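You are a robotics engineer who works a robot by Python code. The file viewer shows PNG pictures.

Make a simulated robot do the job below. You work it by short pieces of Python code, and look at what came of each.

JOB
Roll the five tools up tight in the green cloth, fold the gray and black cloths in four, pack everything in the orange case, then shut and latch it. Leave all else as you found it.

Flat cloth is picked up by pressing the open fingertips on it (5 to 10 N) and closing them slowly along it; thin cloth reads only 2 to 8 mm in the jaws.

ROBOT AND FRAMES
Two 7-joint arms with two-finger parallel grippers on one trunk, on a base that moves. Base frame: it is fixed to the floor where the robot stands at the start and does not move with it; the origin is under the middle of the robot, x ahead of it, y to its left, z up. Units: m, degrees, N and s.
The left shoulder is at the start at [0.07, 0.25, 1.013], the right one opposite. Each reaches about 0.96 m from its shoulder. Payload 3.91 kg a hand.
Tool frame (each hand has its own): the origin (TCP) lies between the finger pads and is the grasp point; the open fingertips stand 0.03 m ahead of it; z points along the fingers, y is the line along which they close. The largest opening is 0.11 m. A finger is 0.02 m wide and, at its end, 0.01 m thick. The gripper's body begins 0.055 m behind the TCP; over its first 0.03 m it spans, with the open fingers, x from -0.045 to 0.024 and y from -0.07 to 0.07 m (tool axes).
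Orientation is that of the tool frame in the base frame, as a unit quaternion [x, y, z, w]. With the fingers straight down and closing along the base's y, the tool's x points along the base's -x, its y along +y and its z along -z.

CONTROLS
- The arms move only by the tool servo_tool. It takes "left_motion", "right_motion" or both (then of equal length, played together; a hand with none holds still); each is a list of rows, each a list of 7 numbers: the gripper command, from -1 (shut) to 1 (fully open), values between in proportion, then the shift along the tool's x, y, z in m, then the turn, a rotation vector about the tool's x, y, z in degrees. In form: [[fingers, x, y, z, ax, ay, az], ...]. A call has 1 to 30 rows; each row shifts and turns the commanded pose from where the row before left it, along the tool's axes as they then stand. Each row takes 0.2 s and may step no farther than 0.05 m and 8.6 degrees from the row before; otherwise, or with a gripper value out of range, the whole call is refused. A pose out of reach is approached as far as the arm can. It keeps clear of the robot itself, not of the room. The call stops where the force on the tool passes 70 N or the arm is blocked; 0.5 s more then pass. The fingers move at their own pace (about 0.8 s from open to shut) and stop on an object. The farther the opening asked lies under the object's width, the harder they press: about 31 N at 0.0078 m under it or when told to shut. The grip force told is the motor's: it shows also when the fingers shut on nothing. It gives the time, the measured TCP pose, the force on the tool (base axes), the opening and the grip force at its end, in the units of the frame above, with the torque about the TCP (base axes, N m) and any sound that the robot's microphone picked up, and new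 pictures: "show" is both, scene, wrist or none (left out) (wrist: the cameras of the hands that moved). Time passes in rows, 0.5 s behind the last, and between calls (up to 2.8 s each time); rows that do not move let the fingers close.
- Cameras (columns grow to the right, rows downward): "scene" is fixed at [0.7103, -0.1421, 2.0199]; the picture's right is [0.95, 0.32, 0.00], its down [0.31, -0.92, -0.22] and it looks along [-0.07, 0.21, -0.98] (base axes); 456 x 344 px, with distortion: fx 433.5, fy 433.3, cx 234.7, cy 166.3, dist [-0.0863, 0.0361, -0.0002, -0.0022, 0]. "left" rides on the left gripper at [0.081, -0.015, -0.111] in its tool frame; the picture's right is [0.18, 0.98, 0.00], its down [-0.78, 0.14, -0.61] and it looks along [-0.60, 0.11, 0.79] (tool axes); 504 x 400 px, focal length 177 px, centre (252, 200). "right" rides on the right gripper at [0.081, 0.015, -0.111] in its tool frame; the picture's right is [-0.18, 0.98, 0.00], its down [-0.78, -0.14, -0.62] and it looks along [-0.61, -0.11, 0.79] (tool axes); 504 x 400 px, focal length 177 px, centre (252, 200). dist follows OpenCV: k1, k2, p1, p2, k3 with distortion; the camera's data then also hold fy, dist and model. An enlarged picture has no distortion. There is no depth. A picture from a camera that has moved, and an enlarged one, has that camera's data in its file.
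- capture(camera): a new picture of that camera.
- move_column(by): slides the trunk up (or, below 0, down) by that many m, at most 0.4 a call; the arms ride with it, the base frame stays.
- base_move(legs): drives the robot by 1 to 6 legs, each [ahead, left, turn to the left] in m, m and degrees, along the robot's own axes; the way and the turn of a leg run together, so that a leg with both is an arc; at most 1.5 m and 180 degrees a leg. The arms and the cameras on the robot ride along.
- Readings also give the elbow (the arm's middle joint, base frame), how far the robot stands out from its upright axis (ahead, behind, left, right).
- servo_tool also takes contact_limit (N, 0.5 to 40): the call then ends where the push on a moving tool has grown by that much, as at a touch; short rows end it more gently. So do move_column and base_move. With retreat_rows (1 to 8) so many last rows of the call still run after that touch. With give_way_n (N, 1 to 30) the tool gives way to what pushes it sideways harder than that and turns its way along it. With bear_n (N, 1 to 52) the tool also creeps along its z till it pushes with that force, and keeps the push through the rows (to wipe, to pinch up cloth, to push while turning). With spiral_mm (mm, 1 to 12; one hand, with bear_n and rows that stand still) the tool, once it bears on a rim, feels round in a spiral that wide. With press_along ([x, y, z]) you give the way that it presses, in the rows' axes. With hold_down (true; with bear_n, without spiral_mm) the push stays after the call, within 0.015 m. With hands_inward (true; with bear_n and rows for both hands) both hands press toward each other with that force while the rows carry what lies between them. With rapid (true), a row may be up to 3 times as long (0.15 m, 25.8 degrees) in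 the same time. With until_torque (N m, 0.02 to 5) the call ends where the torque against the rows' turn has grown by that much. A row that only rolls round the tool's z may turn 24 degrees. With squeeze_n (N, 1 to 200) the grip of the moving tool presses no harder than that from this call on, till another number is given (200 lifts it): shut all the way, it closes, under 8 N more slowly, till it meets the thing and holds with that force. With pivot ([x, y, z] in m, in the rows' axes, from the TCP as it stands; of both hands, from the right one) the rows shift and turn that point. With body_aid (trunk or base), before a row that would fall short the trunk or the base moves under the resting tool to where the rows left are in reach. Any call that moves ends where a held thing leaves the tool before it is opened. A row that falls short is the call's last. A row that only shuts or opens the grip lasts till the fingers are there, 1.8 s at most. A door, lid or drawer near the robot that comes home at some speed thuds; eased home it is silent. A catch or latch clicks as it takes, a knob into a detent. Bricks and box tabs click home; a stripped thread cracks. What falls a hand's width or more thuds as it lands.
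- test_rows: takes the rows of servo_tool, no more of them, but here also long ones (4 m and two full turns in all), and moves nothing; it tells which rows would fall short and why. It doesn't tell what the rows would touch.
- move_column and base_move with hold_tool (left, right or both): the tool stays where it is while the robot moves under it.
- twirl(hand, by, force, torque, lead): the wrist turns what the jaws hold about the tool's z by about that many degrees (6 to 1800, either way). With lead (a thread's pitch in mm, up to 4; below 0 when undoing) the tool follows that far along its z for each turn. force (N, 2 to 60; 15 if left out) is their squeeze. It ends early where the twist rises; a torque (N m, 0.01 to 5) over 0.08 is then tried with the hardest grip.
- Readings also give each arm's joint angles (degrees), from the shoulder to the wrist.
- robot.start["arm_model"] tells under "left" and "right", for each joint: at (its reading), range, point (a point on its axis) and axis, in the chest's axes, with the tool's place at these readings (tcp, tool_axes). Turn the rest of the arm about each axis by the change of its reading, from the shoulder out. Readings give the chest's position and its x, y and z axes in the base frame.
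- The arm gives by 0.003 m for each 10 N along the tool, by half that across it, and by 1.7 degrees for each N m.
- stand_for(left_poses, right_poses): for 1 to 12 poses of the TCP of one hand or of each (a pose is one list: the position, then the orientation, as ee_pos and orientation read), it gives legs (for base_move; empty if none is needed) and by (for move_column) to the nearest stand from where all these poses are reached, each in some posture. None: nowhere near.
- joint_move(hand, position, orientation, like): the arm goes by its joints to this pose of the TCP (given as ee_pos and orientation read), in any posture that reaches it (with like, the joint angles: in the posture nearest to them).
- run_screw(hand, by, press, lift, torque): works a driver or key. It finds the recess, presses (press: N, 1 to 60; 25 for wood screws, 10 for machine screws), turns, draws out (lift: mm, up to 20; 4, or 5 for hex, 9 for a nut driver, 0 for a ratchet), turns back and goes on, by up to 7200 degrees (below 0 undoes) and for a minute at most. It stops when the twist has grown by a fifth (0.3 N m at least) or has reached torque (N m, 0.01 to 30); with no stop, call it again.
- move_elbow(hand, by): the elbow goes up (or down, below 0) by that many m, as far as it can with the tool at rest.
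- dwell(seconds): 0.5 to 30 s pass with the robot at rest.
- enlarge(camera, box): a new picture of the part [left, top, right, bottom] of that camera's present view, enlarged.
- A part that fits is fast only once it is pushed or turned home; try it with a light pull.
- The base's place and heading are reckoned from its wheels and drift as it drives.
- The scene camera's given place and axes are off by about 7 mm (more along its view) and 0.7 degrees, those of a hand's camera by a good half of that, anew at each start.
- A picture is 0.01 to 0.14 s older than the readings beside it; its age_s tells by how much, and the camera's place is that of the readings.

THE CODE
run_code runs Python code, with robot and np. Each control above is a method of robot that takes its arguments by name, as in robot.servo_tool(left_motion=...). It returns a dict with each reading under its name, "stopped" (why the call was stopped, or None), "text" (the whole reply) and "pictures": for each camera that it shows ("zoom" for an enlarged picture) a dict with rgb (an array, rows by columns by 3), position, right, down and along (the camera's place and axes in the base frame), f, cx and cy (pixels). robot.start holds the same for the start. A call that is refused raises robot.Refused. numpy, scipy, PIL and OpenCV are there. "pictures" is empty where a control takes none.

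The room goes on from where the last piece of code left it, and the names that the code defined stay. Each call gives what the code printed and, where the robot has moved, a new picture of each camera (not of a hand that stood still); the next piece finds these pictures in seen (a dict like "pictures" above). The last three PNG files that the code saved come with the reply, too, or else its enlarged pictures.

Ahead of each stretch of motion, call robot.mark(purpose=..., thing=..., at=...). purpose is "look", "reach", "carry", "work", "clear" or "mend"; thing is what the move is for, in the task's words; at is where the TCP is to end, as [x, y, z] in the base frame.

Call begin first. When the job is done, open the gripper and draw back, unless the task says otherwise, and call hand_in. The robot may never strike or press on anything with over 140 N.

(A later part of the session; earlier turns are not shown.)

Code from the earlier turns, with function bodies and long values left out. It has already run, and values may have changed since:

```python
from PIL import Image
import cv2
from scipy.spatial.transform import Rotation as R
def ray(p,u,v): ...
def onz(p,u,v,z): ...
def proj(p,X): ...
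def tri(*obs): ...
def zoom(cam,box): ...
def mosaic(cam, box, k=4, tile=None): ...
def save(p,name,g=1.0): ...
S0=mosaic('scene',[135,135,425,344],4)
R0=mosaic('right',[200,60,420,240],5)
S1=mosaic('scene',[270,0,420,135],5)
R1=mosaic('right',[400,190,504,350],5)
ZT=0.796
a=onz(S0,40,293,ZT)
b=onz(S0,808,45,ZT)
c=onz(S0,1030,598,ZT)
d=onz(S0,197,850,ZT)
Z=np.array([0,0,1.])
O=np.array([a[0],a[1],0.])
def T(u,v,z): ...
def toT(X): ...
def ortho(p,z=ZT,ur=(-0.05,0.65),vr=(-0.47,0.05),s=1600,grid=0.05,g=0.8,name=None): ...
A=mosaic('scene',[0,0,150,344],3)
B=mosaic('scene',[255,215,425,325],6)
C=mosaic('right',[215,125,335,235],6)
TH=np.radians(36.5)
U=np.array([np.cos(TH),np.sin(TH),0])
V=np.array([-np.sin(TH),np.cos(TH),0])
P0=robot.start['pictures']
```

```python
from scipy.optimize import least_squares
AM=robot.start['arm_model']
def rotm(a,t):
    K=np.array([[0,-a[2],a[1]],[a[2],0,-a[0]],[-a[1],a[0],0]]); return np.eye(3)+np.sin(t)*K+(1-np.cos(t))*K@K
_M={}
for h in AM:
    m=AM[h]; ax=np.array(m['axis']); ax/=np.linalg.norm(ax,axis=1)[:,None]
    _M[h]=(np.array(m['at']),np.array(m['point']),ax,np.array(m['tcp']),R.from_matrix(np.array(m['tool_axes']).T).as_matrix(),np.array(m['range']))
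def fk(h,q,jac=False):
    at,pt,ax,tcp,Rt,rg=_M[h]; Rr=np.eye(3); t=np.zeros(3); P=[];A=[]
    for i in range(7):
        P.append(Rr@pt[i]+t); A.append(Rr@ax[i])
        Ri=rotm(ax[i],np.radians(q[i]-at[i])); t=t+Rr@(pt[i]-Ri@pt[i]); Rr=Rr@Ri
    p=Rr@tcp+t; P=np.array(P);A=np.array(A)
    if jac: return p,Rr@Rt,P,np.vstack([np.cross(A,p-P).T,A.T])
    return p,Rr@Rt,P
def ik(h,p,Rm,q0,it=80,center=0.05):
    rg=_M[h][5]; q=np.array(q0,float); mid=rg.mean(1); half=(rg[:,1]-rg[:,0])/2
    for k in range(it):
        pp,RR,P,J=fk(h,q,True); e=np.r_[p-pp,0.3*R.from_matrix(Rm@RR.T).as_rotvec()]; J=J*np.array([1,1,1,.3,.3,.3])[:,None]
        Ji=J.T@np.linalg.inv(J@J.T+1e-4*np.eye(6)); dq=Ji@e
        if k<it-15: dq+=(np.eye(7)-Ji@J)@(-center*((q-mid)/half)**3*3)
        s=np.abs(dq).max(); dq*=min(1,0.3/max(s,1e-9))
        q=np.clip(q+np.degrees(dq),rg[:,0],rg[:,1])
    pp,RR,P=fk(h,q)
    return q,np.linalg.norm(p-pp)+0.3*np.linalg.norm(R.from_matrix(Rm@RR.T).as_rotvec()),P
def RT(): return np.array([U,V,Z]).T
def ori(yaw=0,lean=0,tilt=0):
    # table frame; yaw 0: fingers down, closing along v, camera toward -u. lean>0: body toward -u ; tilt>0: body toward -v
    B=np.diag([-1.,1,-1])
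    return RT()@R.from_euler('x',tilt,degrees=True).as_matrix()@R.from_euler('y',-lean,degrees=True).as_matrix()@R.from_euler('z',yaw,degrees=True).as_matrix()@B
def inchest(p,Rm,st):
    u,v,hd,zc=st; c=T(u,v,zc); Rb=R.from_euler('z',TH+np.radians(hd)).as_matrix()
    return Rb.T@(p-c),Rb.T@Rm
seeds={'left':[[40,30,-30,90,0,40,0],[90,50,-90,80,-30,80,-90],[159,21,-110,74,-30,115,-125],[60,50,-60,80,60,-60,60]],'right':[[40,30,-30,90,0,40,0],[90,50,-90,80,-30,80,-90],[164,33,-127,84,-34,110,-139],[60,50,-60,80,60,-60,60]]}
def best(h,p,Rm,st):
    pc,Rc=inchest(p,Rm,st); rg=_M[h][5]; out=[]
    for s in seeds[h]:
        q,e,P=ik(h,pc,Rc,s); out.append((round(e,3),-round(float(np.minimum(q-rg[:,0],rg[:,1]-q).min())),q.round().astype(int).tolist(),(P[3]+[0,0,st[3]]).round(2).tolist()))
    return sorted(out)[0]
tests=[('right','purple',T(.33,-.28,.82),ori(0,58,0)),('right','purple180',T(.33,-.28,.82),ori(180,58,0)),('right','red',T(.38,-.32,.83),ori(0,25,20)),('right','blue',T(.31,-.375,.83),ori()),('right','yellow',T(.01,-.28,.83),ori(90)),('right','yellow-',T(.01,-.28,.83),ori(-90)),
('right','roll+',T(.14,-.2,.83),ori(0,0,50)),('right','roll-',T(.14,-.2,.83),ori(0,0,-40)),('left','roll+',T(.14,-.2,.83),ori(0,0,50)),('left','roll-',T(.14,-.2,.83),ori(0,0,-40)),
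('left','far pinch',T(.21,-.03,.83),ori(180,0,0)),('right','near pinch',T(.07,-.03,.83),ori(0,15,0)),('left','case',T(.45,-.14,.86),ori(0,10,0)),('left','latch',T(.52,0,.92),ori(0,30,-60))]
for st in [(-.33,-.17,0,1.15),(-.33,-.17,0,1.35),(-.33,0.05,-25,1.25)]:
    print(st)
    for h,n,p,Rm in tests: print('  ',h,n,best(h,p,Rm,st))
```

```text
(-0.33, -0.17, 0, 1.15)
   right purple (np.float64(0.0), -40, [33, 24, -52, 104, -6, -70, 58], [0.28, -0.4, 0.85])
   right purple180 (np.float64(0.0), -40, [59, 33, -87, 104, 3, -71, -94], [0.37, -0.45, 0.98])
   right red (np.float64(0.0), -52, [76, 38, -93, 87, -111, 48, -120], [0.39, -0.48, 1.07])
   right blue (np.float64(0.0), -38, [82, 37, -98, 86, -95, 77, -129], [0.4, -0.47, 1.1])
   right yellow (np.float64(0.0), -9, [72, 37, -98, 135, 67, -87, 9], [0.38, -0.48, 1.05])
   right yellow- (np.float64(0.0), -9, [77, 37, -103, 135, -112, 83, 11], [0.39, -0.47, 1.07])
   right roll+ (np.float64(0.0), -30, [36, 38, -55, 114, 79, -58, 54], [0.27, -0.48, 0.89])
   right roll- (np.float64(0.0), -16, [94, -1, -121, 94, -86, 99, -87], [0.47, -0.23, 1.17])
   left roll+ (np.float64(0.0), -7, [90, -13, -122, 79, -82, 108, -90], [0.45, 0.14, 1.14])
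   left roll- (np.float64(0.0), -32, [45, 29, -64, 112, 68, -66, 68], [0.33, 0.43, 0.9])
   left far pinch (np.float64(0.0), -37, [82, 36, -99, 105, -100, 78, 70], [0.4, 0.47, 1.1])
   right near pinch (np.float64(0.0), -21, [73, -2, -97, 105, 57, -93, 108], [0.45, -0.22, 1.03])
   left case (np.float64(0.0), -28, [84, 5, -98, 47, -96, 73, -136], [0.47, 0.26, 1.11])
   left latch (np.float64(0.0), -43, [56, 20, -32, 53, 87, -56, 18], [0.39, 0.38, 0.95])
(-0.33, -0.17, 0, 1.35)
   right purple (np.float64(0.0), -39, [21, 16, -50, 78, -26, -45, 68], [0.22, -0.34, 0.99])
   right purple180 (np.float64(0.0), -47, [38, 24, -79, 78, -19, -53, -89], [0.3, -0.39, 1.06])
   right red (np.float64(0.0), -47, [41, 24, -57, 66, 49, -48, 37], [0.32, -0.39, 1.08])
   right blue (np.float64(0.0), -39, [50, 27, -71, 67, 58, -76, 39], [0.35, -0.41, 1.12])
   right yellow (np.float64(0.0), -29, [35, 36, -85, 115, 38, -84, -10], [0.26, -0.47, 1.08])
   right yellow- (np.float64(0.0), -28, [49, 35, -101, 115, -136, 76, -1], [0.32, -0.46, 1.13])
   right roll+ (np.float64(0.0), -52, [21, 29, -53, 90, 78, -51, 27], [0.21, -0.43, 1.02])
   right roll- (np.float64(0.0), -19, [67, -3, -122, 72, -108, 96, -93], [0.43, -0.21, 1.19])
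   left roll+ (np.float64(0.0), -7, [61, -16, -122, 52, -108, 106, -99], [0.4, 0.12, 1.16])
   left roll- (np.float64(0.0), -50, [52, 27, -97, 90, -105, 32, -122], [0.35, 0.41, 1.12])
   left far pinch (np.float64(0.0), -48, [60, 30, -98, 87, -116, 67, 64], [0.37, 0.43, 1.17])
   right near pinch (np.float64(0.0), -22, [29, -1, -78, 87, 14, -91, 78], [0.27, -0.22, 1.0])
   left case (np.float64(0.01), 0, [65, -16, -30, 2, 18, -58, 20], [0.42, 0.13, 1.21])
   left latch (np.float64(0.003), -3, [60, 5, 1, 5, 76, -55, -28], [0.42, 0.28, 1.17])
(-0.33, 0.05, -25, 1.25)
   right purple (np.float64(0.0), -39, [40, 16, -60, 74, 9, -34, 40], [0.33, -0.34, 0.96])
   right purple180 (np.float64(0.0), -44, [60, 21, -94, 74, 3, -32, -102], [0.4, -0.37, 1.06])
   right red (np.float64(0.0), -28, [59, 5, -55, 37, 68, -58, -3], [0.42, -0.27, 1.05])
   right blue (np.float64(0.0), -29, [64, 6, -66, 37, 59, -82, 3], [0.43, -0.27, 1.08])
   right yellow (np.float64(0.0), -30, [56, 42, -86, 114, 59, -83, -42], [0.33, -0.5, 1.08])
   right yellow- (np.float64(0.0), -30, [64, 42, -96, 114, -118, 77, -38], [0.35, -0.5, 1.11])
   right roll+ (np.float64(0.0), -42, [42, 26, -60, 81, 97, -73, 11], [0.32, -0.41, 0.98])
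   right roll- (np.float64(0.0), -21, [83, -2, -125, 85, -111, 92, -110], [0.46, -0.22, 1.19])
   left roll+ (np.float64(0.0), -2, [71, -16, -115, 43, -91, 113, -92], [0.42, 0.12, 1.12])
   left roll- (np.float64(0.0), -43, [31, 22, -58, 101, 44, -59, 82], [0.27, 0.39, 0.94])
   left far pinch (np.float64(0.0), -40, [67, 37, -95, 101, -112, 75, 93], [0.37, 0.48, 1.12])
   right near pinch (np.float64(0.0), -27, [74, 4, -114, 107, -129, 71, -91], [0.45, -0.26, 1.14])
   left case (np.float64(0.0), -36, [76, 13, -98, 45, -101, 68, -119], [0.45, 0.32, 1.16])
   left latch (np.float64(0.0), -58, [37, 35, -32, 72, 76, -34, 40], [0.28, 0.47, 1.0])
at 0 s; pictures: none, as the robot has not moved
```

```python
ST={}
def upd(r):
    for k,v in r.items():
        if k not in('pictures','text'): ST[k]=v
    return r
upd(robot.start)
def pose(h): return np.array(ST[h+'_ee_pos'],float),R.from_quat(ST[h+'_orientation']).as_matrix()
def leg_to(u,v,hd=0):
    x,y,a=ST['robot x, y, heading']; a=np.radians(a); g=T(u,v,0)[:2]-[x,y]
    c,s=np.cos(a),np.sin(a); d=np.array([c*g[0]+s*g[1],-s*g[0]+c*g[1]]); th=TH+np.radians(hd)-a
    if abs(th)>1e-3:
        M=np.array([[np.sin(th),-(1-np.cos(th))],[1-np.cos(th),np.sin(th)]])/th; d=np.linalg.solve(M,d)
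    return [float(d[0]),float(d[1]),float(np.degrees(th))]
lg=leg_to(-0.34,-0.17); print(lg,T(-0.34,-0.17,0))
robot.mark(purpose='reach',thing='the five tools',at=T(0.15,-0.365,0.83).tolist())
r=upd(robot.base_move(legs=[lg])); print(r['text'])
r=upd(robot.move_column(by=0.2,hold_tool='both')); print(r['text'])
```

```text
[0.10303356145457154, -0.47786069021092714, 36.6] [ 0.24305118 -0.41363873  0.        ]
clock: 3.3
left_ee_pos: [0.5067, -0.0844, 1.3511]
left_orientation: [-0.295, 0.956, -0.002, 0.001]
left_force: [0.2, -0.1, -0.2]
left_wrist_torque: [0.0, 0.02, 0.0]
left_gripper_width: 0.1101
left_finger_force: 0.1
left_joint angles: [159.2, 21.4, -109.6, 74.0, -30.0, 115.5, -124.8]
left_elbow: [0.194, 0.0221, 1.3661]
right_ee_pos: [0.7367, -0.3569, 1.2907]
right_orientation: [-0.295, 0.956, 0.0, -0.006]
right_force: [0.3, 0.1, 0.1]
right_wrist_torque: [-0.01, 0.04, 0.0]
right_gripper_width: 0.1101
right_finger_force: 0.1
right_joint angles: [164.4, 33.2, -126.7, 84.3, -33.9, 110.1, -138.8]
right_elbow: [0.637, -0.6861, 1.3409]
trunk travel left (down, up): [-0.448, 0.492]
robot x, y, heading: [0.235, -0.4108, 34.7]
stands out: [0.5, 0.29, 0.46, 0.54]
chest position: [0.238, -0.4088, 1.0132]
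chest axes: [[0.8237, 0.5671, -0.0028], [-0.5671, 0.8237, 0.0008], [0.0028, 0.001, 1.0]]
clock: 6.7
left_ee_pos: [0.5055, -0.0844, 1.3507]
left_orientation: [-0.296, 0.955, -0.001, 0.002]
left_force: [-0.2, 0.1, -0.2]
left_wrist_torque: [-0.02, -0.03, -0.01]
left_gripper_width: 0.1101
left_finger_force: 0.1
left_joint angles: [154.7, 31.3, -115.0, 107.7, -36.1, 89.6, -116.5]
left_elbow: [0.172, 0.0838, 1.5261]
right_ee_pos: [0.736, -0.3568, 1.2901]
right_orientation: [-0.295, 0.956, 0.0, -0.006]
right_force: [-0.1, -0.4, 0.3]
right_wrist_torque: [0.05, -0.02, 0.0]
right_gripper_width: 0.1101
right_finger_force: 0.0
right_joint angles: [159.4, 43.1, -133.3, 113.1, -43.6, 86.6, -130.4]
right_elbow: [0.682, -0.7239, 1.4898]
trunk travel left (down, up): [-0.648, 0.292]
robot x, y, heading: [0.2349, -0.4108, 34.7]
stands out: [0.5, 0.29, 0.52, 0.6]
chest position: [0.2382, -0.4081, 1.2121]
chest axes: [[0.8237, 0.5671, -0.0026], [-0.5671, 0.8237, 0.0004], [0.0024, 0.0012, 1.0]]
at 7 s; pictures: scene, right, left
```

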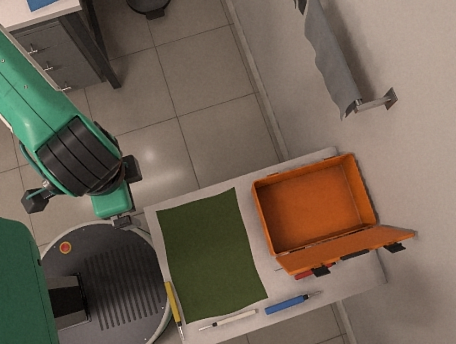

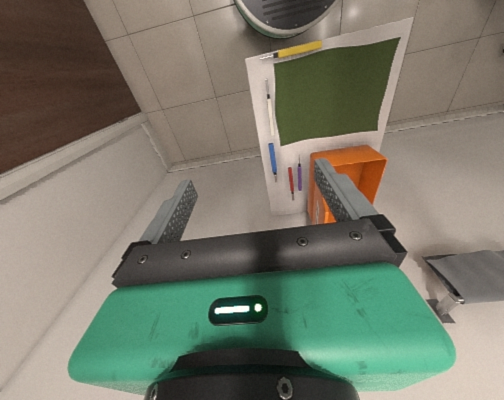

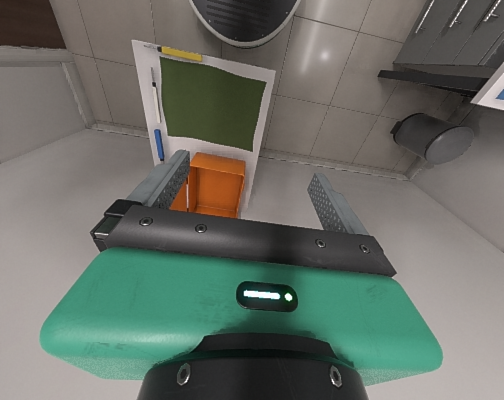

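```python
R2=mosaic('right',[235,5,425,225],6); L2=mosaic('left',[120,30,290,220],6)
ortho(R2,name='o1.png'); ortho(L2,name='o2.png'); save(R2,'r.png',0.8)
```

```text
at 7 s; pictures: o1.png, o2.png, r.png
```

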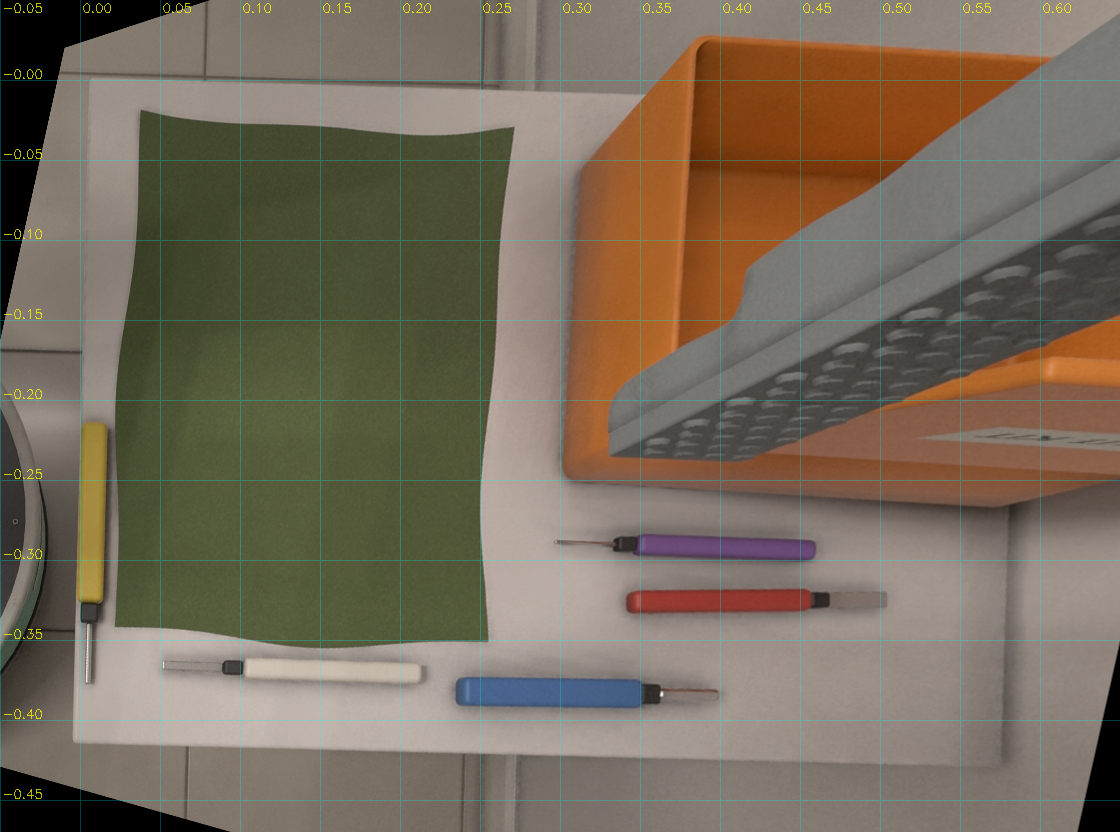

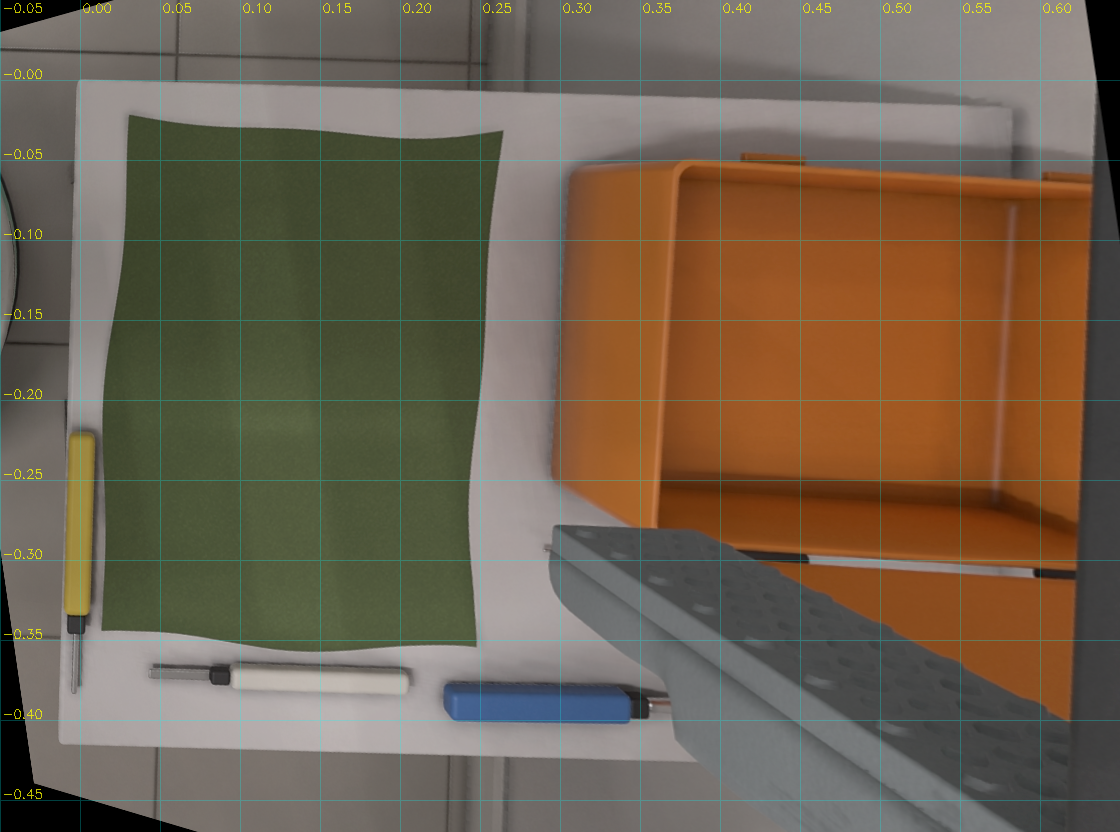

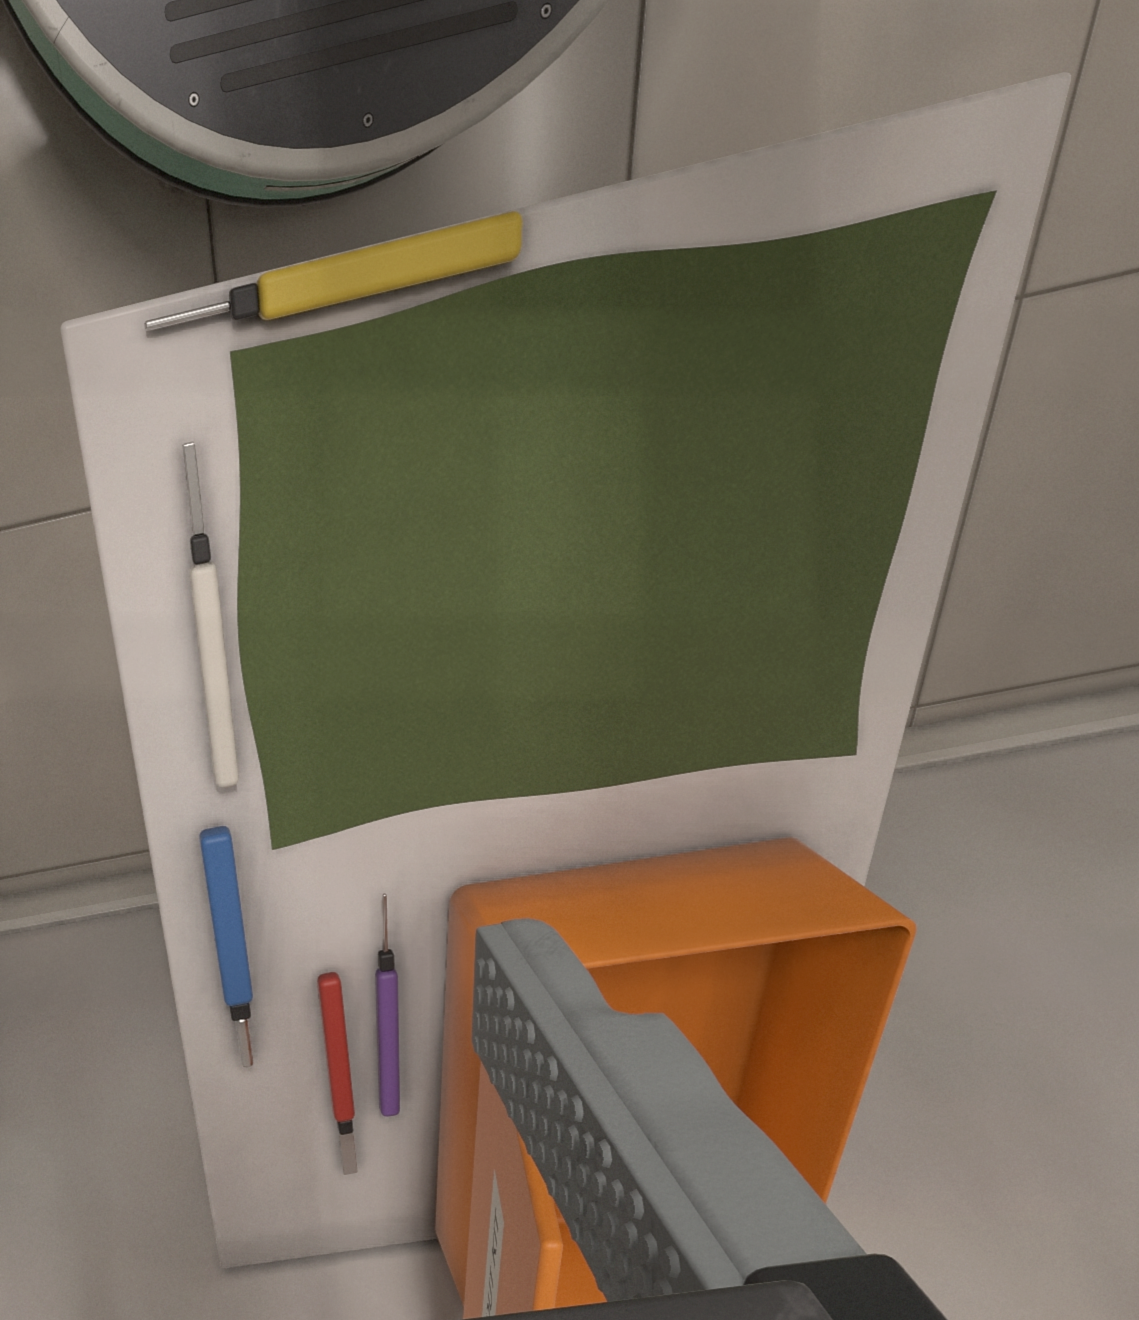

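```python
from scipy.spatial.transform import Slerp
O0=O.copy(); TH0=np.radians(36.65)
def setframe(o,th):
    global O,TH,U,V
    O=np.array([o[0],o[1],0.]); TH=np.radians(th); U=np.array([np.cos(TH),np.sin(TH),0]);V=np.array([-np.sin(TH),np.cos(TH),0])
setframe(T(0.003,0.0,0),35.0)
def fixscene(p):
    q=dict(p); Rz=R.from_euler('z',TH-TH0).as_matrix()
    q['position']=Rz@(np.array(p['position'])-O0)+O
    for k in('right','down','along'): q[k]=Rz@np.array(p[k])
    return q
GW={'left':0.11,'right':0.11}
def g2c(w): return float(np.clip(w/0.055-1,-1,1))
def tip2tcp(p,Rm): return p-0.03*Rm[:,2]
def tip(h):
    p,Rm=pose(h); return toT(p+0.03*Rm[:,2])
def W(u,v,dz,o=None,w=None):
    # waypoint by fingertip place (dz over the table)
    return (tip2tcp(T(u,v,ZT+dz),o),o,w)
def poses_of(h,wps,step=0.035,astep=7.5,ns=None,ease=True):
    p,Rm=pose(h); w=GW[h]; segs=[]
    for (p1,R1,w1) in wps:
        w1=w if w1 is None else w1
        segs.append((p,Rm,w,p1,R1,w1)); p,Rm,w=p1,R1,w1
    out=[]
    for i,(p,Rm,w,p1,R1,w1) in enumerate(segs):
        rv=R.from_matrix(Rm.T@R1).as_rotvec(); st=step[i] if isinstance(step,(list,tuple)) else step
        n=ns[i] if ns else max(1,int(np.ceil(max(np.linalg.norm(p1-p)/st,np.degrees(np.linalg.norm(rv))/astep))))
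        t0=p+0.03*Rm[:,2]; t1=p1+0.03*R1[:,2]
        for k in range(1,n+1):
            s=k/n; Rk=Rm@R.from_rotvec(rv*s).as_matrix()
            out.append((t0+(t1-t0)*s-0.03*Rk[:,2],Rk,w+(w1-w)*s))
    return out
def rows_of(h,ps):
    p,Rm=pose(h); rows=[]
    for p1,R1,w in ps:
        rows.append([g2c(w)]+(Rm.T@(p1-p)).tolist()+np.degrees(R.from_matrix(Rm.T@R1).as_rotvec()).tolist()); p,Rm=p1,R1
    return rows
def nseg(h,wps,step,astep):
    p,Rm=pose(h); o=[]
    for i,(p1,R1,w) in enumerate(wps):
        st=step[i] if isinstance(step,(list,tuple)) else step
        o.append(max(1,int(np.ceil(max(np.linalg.norm(p1-p)/st,np.degrees(R.from_matrix(Rm.T@R1).magnitude())/astep))))); p,Rm=p1,R1
    return o
def angles(h):
    z=RT().T@pose(h)[1]
    return 'z',z[:,2].round(2),'y',z[:,1].round(2)
def rep(r,hs=('left','right')):
    print('t',r.get('clock'),'stopped:',r['stopped'])
    for h in hs:
        t=tip(h); print(' ',h,'tip',t[:2],'dz %.4f'%(t[2]-ZT),*angles(h),'w',ST[h+'_gripper_width'],'gf',ST[h+'_finger_force'],'F',(RT().T@np.array(ST[h+'_force'])).round(1),'q',np.round(ST[h+'_joint angles']).astype(int).tolist(),'elb',toT(ST[h+'_elbow']).round(2))
    for l in r['text'].split('\n'):
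        if not l.startswith(('clock','left_','right_','trunk travel','robot x','stands out','chest ')): print('  >',l)
def go(left=None,right=None,step=0.035,astep=7.5,ns=None,test=False,quiet=False,**kw):
    d={h:w for h,w in(('left',left),('right',right)) if w is not None}
    if ns is None: ns=np.max([nseg(h,w,step,astep) for h,w in d.items()],0).tolist()
    ps={h:poses_of(h,w,ns=ns) for h,w in d.items()}
    return play(ps,test=test,quiet=quiet,**kw)
def play(ps,test=False,quiet=False,**kw):
    n=len(next(iter(ps.values())))
    if test:
        r=robot.test_rows(**{h+'_motion':rows_of(h,p[:: (1 if n<=30 else 2)][:-1]+[p[-1]]) for h,p in ps.items()}); print(n,'rows:',r['text']); return r
    allrows={h:rows_of(h,p) for h,p in ps.items()}
    for i in range(0,n,30):
        r=upd(robot.servo_tool(**{h+'_motion':(allrows[h][i:i+30]) for h in ps},**kw))
        for h in ps: GW[h]=ps[h][min(i+29,n-1)][2]
        if r['stopped']: break
    if not quiet: rep(r,list(ps))
    return r
def mark(purpose,thing,wp): robot.mark(purpose=purpose,thing=thing,at=[float(x) for x in (wp[0] if isinstance(wp,tuple) else wp)])
print(tip('right'),tip('left'))
ortho(R2,z=ZT+0.008,name='o1.png',ur=(-0.03,0.55),vr=(-0.44,0.02),s=2000)
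wp=W(0.15,-0.364,0.07,ori(),0.034)
mark('reach','white tool',W(0.15,-0.364,0.003,ori()))
r=go(right=[W(0.15,-0.364,0.11,ori(),0.034),wp],step=[0.045,0.02])
```

```text
[ 0.0976 -0.415   1.2601] [ 0.0655 -0.0599  1.3207]
t 9.9 stopped: None
  right tip [ 0.1507 -0.3637] dz 0.0723 z [ 0.  0. -1.] y [-0.  1.  0.] w 0.0339 gf 0.2 F [-0.2 -0.2  0.4] q [103, 39, -127, 116, -93, 60, -106] elb [ 0.04 -0.67  1.27]
  > right joints allow a turn about the tool's z of: [280.0, -60.0]
at 10 s; pictures: scene, right, o1.png
```

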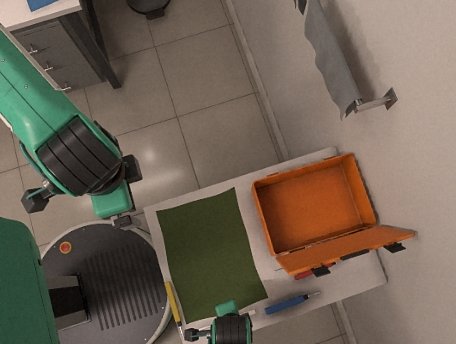

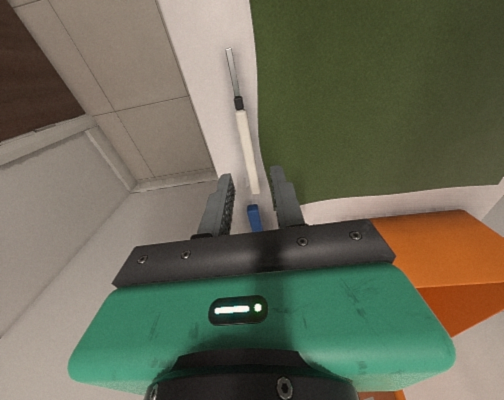

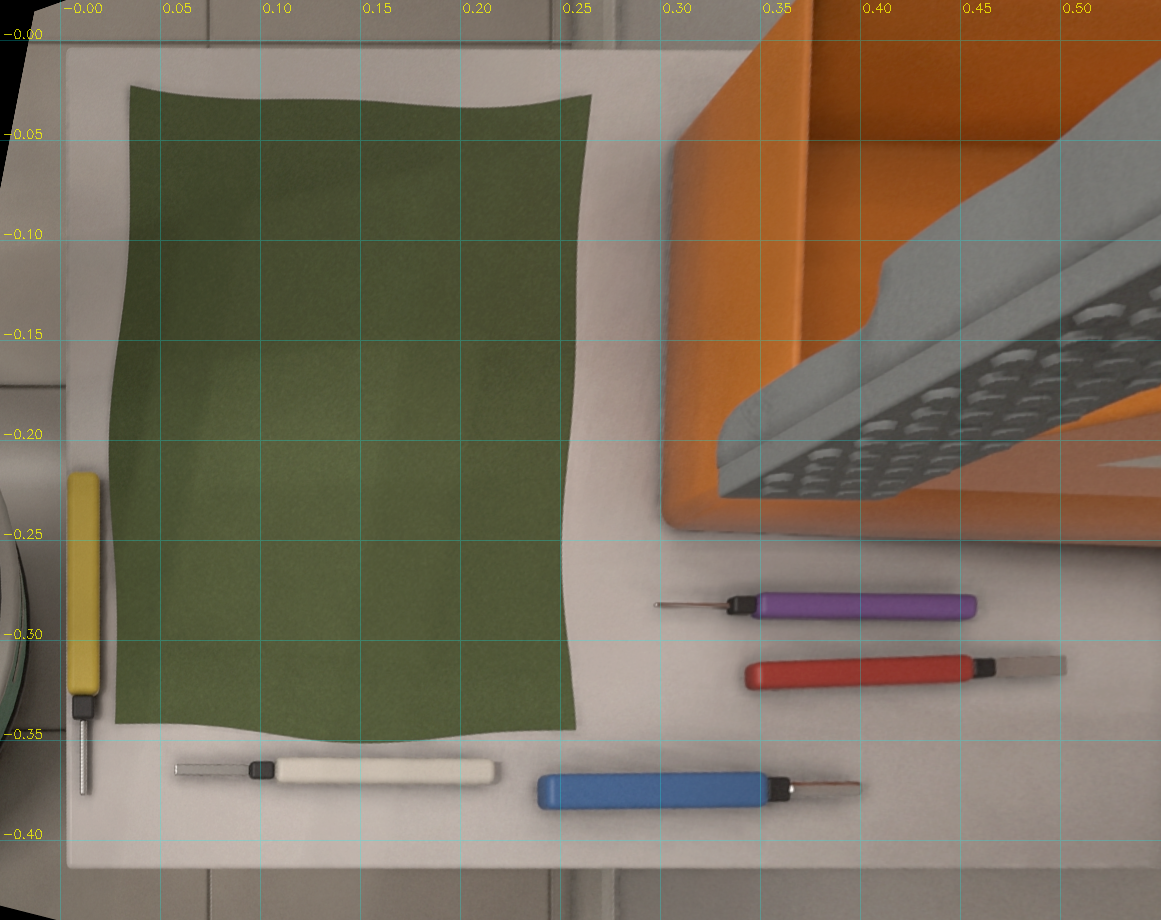

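```python
R3=mosaic('right',[160,0,504,245],4)
def overlay(p,pts,g=0.8,name='ov.png'):
    im=(255*(p['rgb']/255.)**g).astype(np.uint8).copy()
    for x in proj(p,pts): cv2.circle(im,(int(round(x[0])),int(round(x[1]))),3,(255,0,255),1)
    Image.fromarray(im).save(name)
def fingerpts(h):
    p,Rm=pose(h); w=ST[h+'_gripper_width']/2
    return [p+Rm@np.array([x,y,0.03]) for x in(-.01,.01) for y in(-w-.01,-w,w,w+.01)]
overlay(R3,fingerpts('right'))
ortho(R3,z=ZT,name='o1.png',ur=(0,0.35),vr=(-0.44,-0.14),s=3000,grid=0.01)
```

```text
at 10 s; pictures: ov.png, o1.png
```

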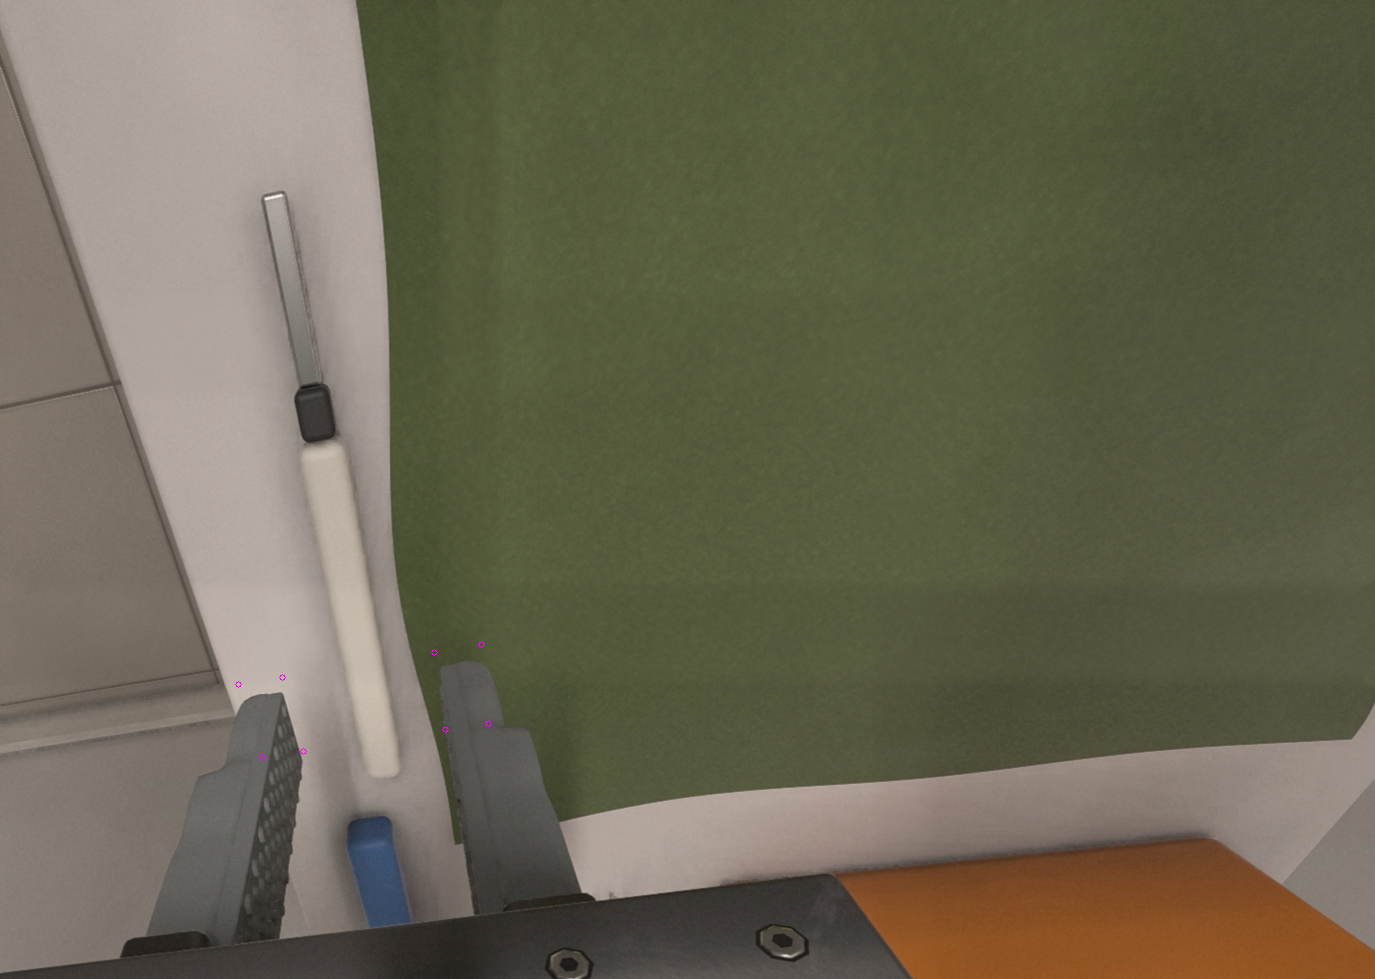

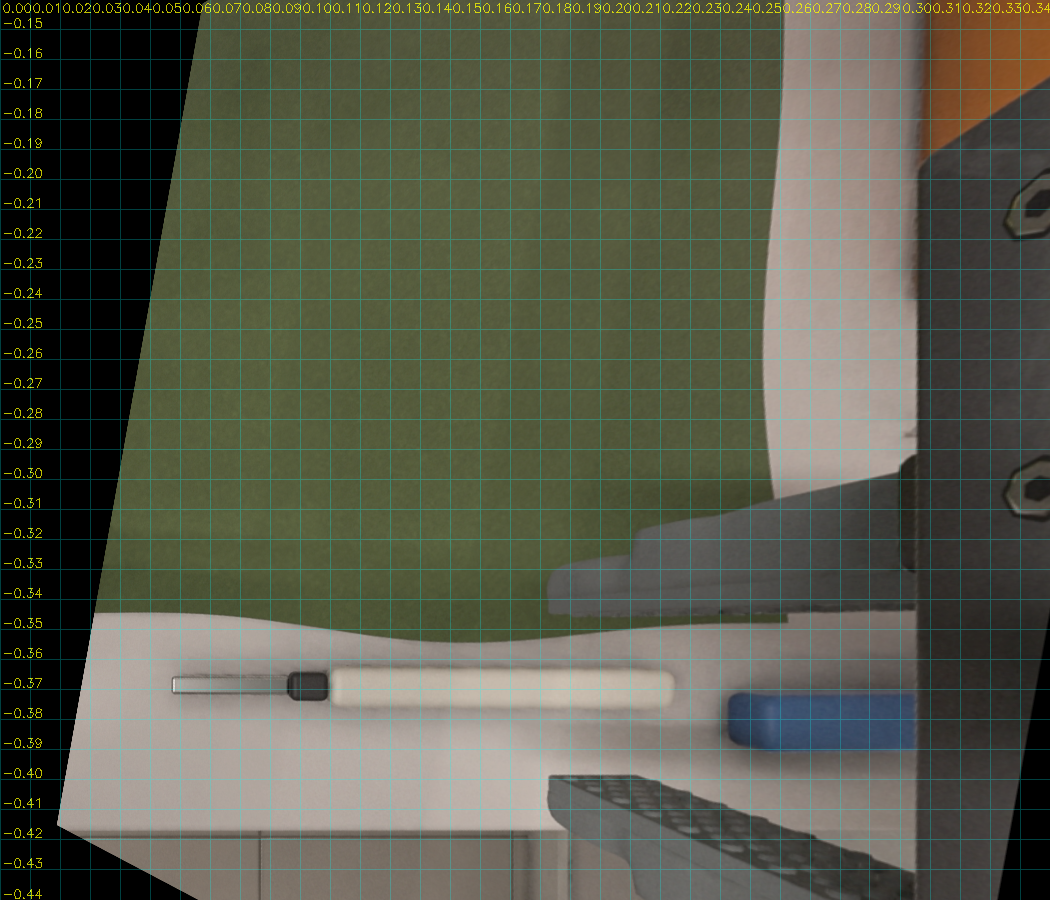

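```python
r=go(right=[W(0.152,-0.3685,0.016,ori(),0.026)],step=0.02,quiet=True)
r=go(right=[W(0.152,-0.3685,-0.012,ori(),0.026)],step=0.002,contact_limit=2.5)
```

```text
t 13.2 stopped: stopped in row 9 (right hand): the force on the tool changed by as much as was asked; the commanded pose now lies on the row's line, as far along as the tool got
  right tip [ 0.1514 -0.3683] dz 0.0023 z [-0.  0. -1.] y [0.01 1.   0.  ] w 0.0261 gf 0.1 F [-0.3 -0.5  0.8] q [93, 39, -126, 111, -101, 58, -105] elb [ 0.05 -0.66  1.22]
  > right joints allow a turn about the tool's z of: [280.0, -60.0]
  > stopped in row 9 (right hand): the force on the tool changed by as much as was asked; the commanded pose now lies on the row's line, as far along as the tool got
at 13 s; pictures: scene, right
```

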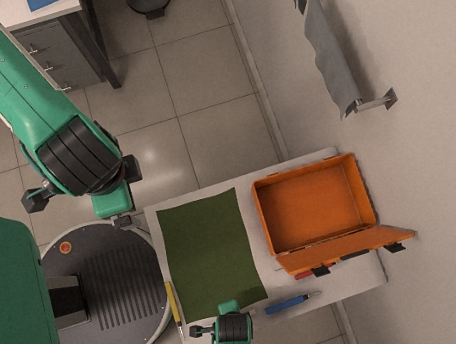

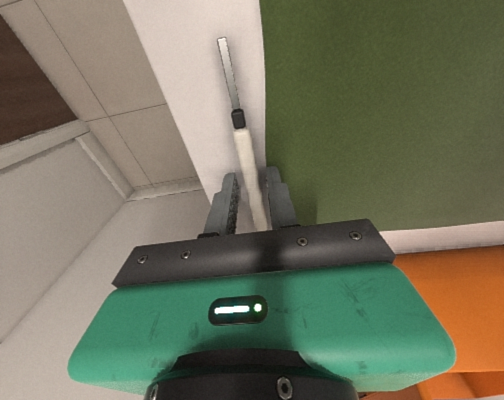

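```python
def grip(h,w,**kw):
    hs=[h] if isinstance(h,str) else h
    r=upd(robot.servo_tool(**{x+'_motion':[[g2c(w),0,0,0,0,0,0]] for x in hs},**kw))
    for x in hs: GW[x]=w
    rep(r,hs); return r
r=go(right=[W(0.152,-0.3685,0.0048,ori(),0.022)],quiet=True)
r=grip('right',0.0,squeeze_n=15)
if ST['right_gripper_width']>0.006:
    mark('carry','white tool',W(0.155,-0.171,0.006,ori()))
    r=go(right=[W(0.152,-0.366,0.025,ori()),W(0.153,-0.33,0.04,ori()),W(0.155,-0.20,0.04,ori()),W(0.155,-0.171,0.022,ori()),W(0.155,-0.171,0.0065,ori())],step=[0.012,0.025,0.04,0.02,0.008])
```

```text
t 15.0 stopped: None
  right tip [ 0.1527 -0.3684] dz 0.0049 z [-0. -0. -1.] y [-0.  1. -0.] w 0.0123 gf 10.9 F [0.  0.  0.2] q [94, 39, -126, 111, -101, 58, -106] elb [ 0.05 -0.66  1.22]
  > right joints allow a turn about the tool's z of: [280.0, -60.0]
t 18.4 stopped: None
  right tip [ 0.1545 -0.1708] dz 0.0059 z [-0. -0. -1.] y [-0.  1. -0.] w 0.0123 gf 15.3 F [ 0.  -0.1  0. ] q [90, 13, -118, 100, -95, 62, -92] elb [ 0.12 -0.5   1.2 ]
  > right joints allow a turn about the tool's z of: [270.0, -80.0]
at 18 s; pictures: scene, right
```

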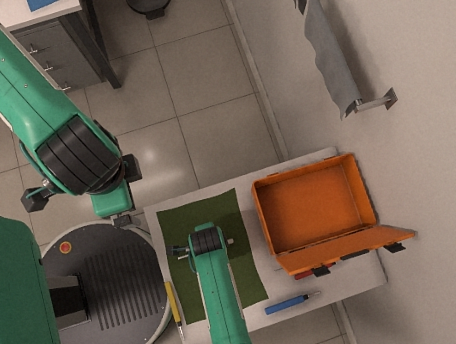

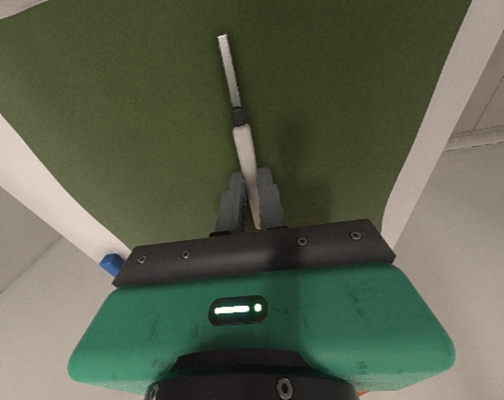

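```python
r=grip('right',0.024)
mark('reach','blue tool',W(0.287,-0.379,0.011,ori(1)))
r=go(right=[W(0.155,-0.172,0.03,ori(),0.028),W(0.17,-0.24,0.05,ori(),0.034),W(0.24,-0.36,0.05,ori(1),0.036),W(0.287,-0.379,0.035,ori(1),0.036)],step=[0.015,0.04,0.04,0.02])
R4=mosaic('right',[160,0,504,245],4)
overlay(R4,fingerpts('right'))
ortho(R4,z=ZT+0.017,name='o1.png',ur=(0.15,0.5),vr=(-0.44,-0.2),s=3000,grid=0.02)
```

```text
t 19.0 stopped: None
  right tip [ 0.154 -0.171] dz 0.0061 z [-0. -0. -1.] y [-0.  1. -0.] w 0.0243 gf 0.0 F [0.3 0.  0.5] q [90, 13, -118, 100, -95, 62, -92] elb [ 0.12 -0.5   1.2 ]
  > right joints allow a turn about the tool's z of: [270.0, -80.0]
t 21.7 stopped: None
  right tip [ 0.2868 -0.3807] dz 0.0350 z [ 0. -0. -1.] y [-0.01  1.   -0.  ] w 0.0342 gf 0.1 F [-0.3  0.2 -0.1] q [93, 34, -119, 88, -87, 63, -128] elb [ 0.07 -0.63  1.22]
  > right joints allow a turn about the tool's z of: [300.0, -40.0]
at 22 s; pictures: scene, right, ov.png, o1.png
```

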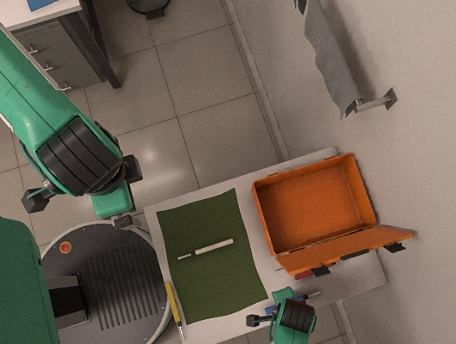

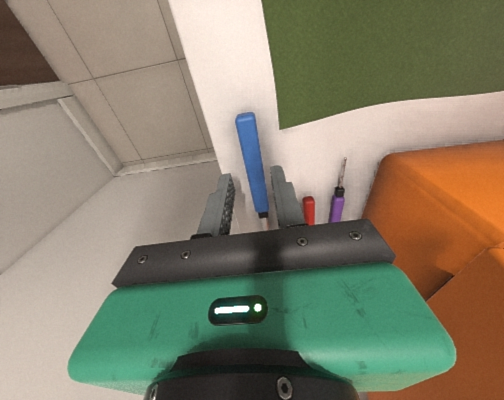

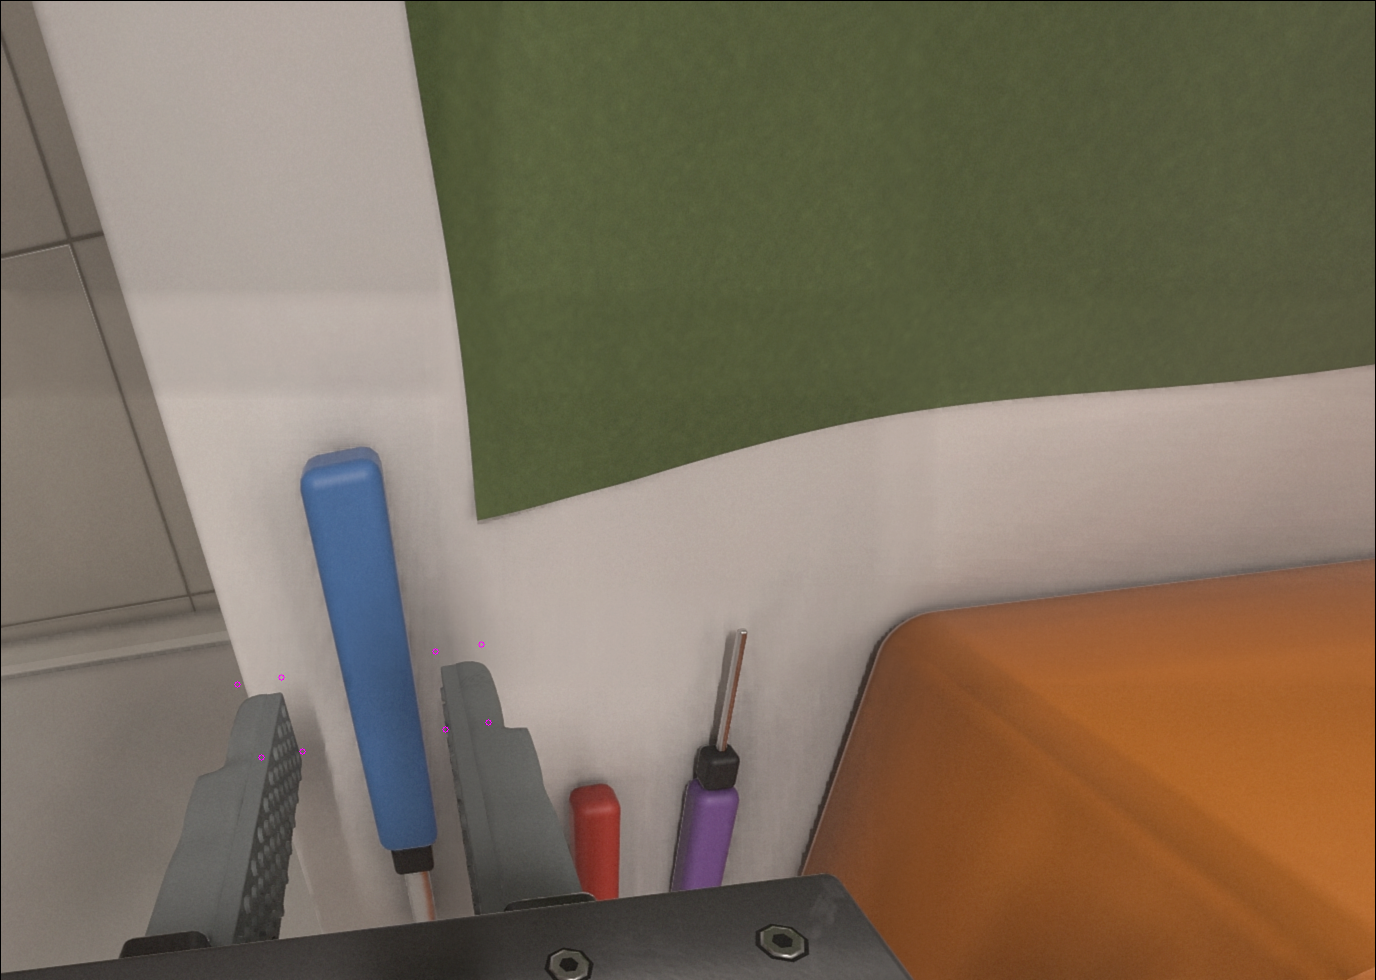

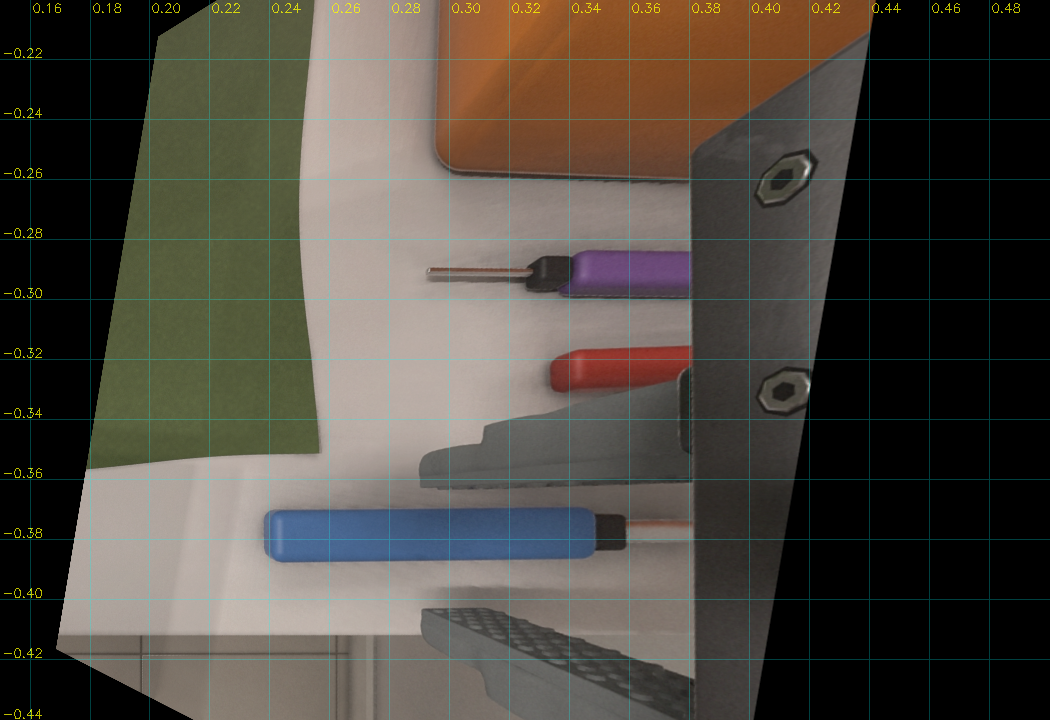

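```python
r=go(right=[W(0.29,-0.3788,0.0102,ori(0.5),0.03)],step=0.01,quiet=True)
r=grip('right',0.0,squeeze_n=20)
if ST['right_gripper_width']>0.012:
    mark('carry','blue tool',W(0.113,-0.1875,0.0155,ori()))
    r=go(right=[W(0.288,-0.379,0.03,ori(0.5)),W(0.25,-0.375,0.042,ori(0.3)),W(0.14,-0.30,0.045,ori()),W(0.114,-0.205,0.04,ori()),W(0.113,-0.1875,0.028,ori())],step=[0.012,0.025,0.04,0.03,0.012])
    R5=mosaic('right',[170,10,340,245],5); overlay(R5,fingerpts('right'))
    ortho(R5,z=ZT+0.012,name='o1.png',ur=(0.0,0.28),vr=(-0.26,-0.1),s=3500,grid=0.02)
```

```text
t 23.8 stopped: None
  right tip [ 0.2906 -0.3782] dz 0.0102 z [ 0.  0. -1.] y [-0.01  1.    0.  ] w 0.0171 gf 18.4 F [-0.2 -0.3  0.3] q [90, 32, -119, 86, -88, 61, -128] elb [ 0.07 -0.62  1.2 ]
  > right joints allow a turn about the tool's z of: [300.0, -40.0]
t 27.0 stopped: None
  right tip [ 0.1128 -0.1868] dz 0.0273 z [ 0.01  0.   -1.  ] y [-0.  1.  0.] w 0.0171 gf 17.8 F [ 0.  -0.3 -0.4] q [92, 16, -118, 109, -99, 63, -85] elb [ 0.11 -0.52  1.21]
  > right joints allow a turn about the tool's z of: [280.0, -80.0]
at 27 s; pictures: scene, right, ov.png, o1.png
```

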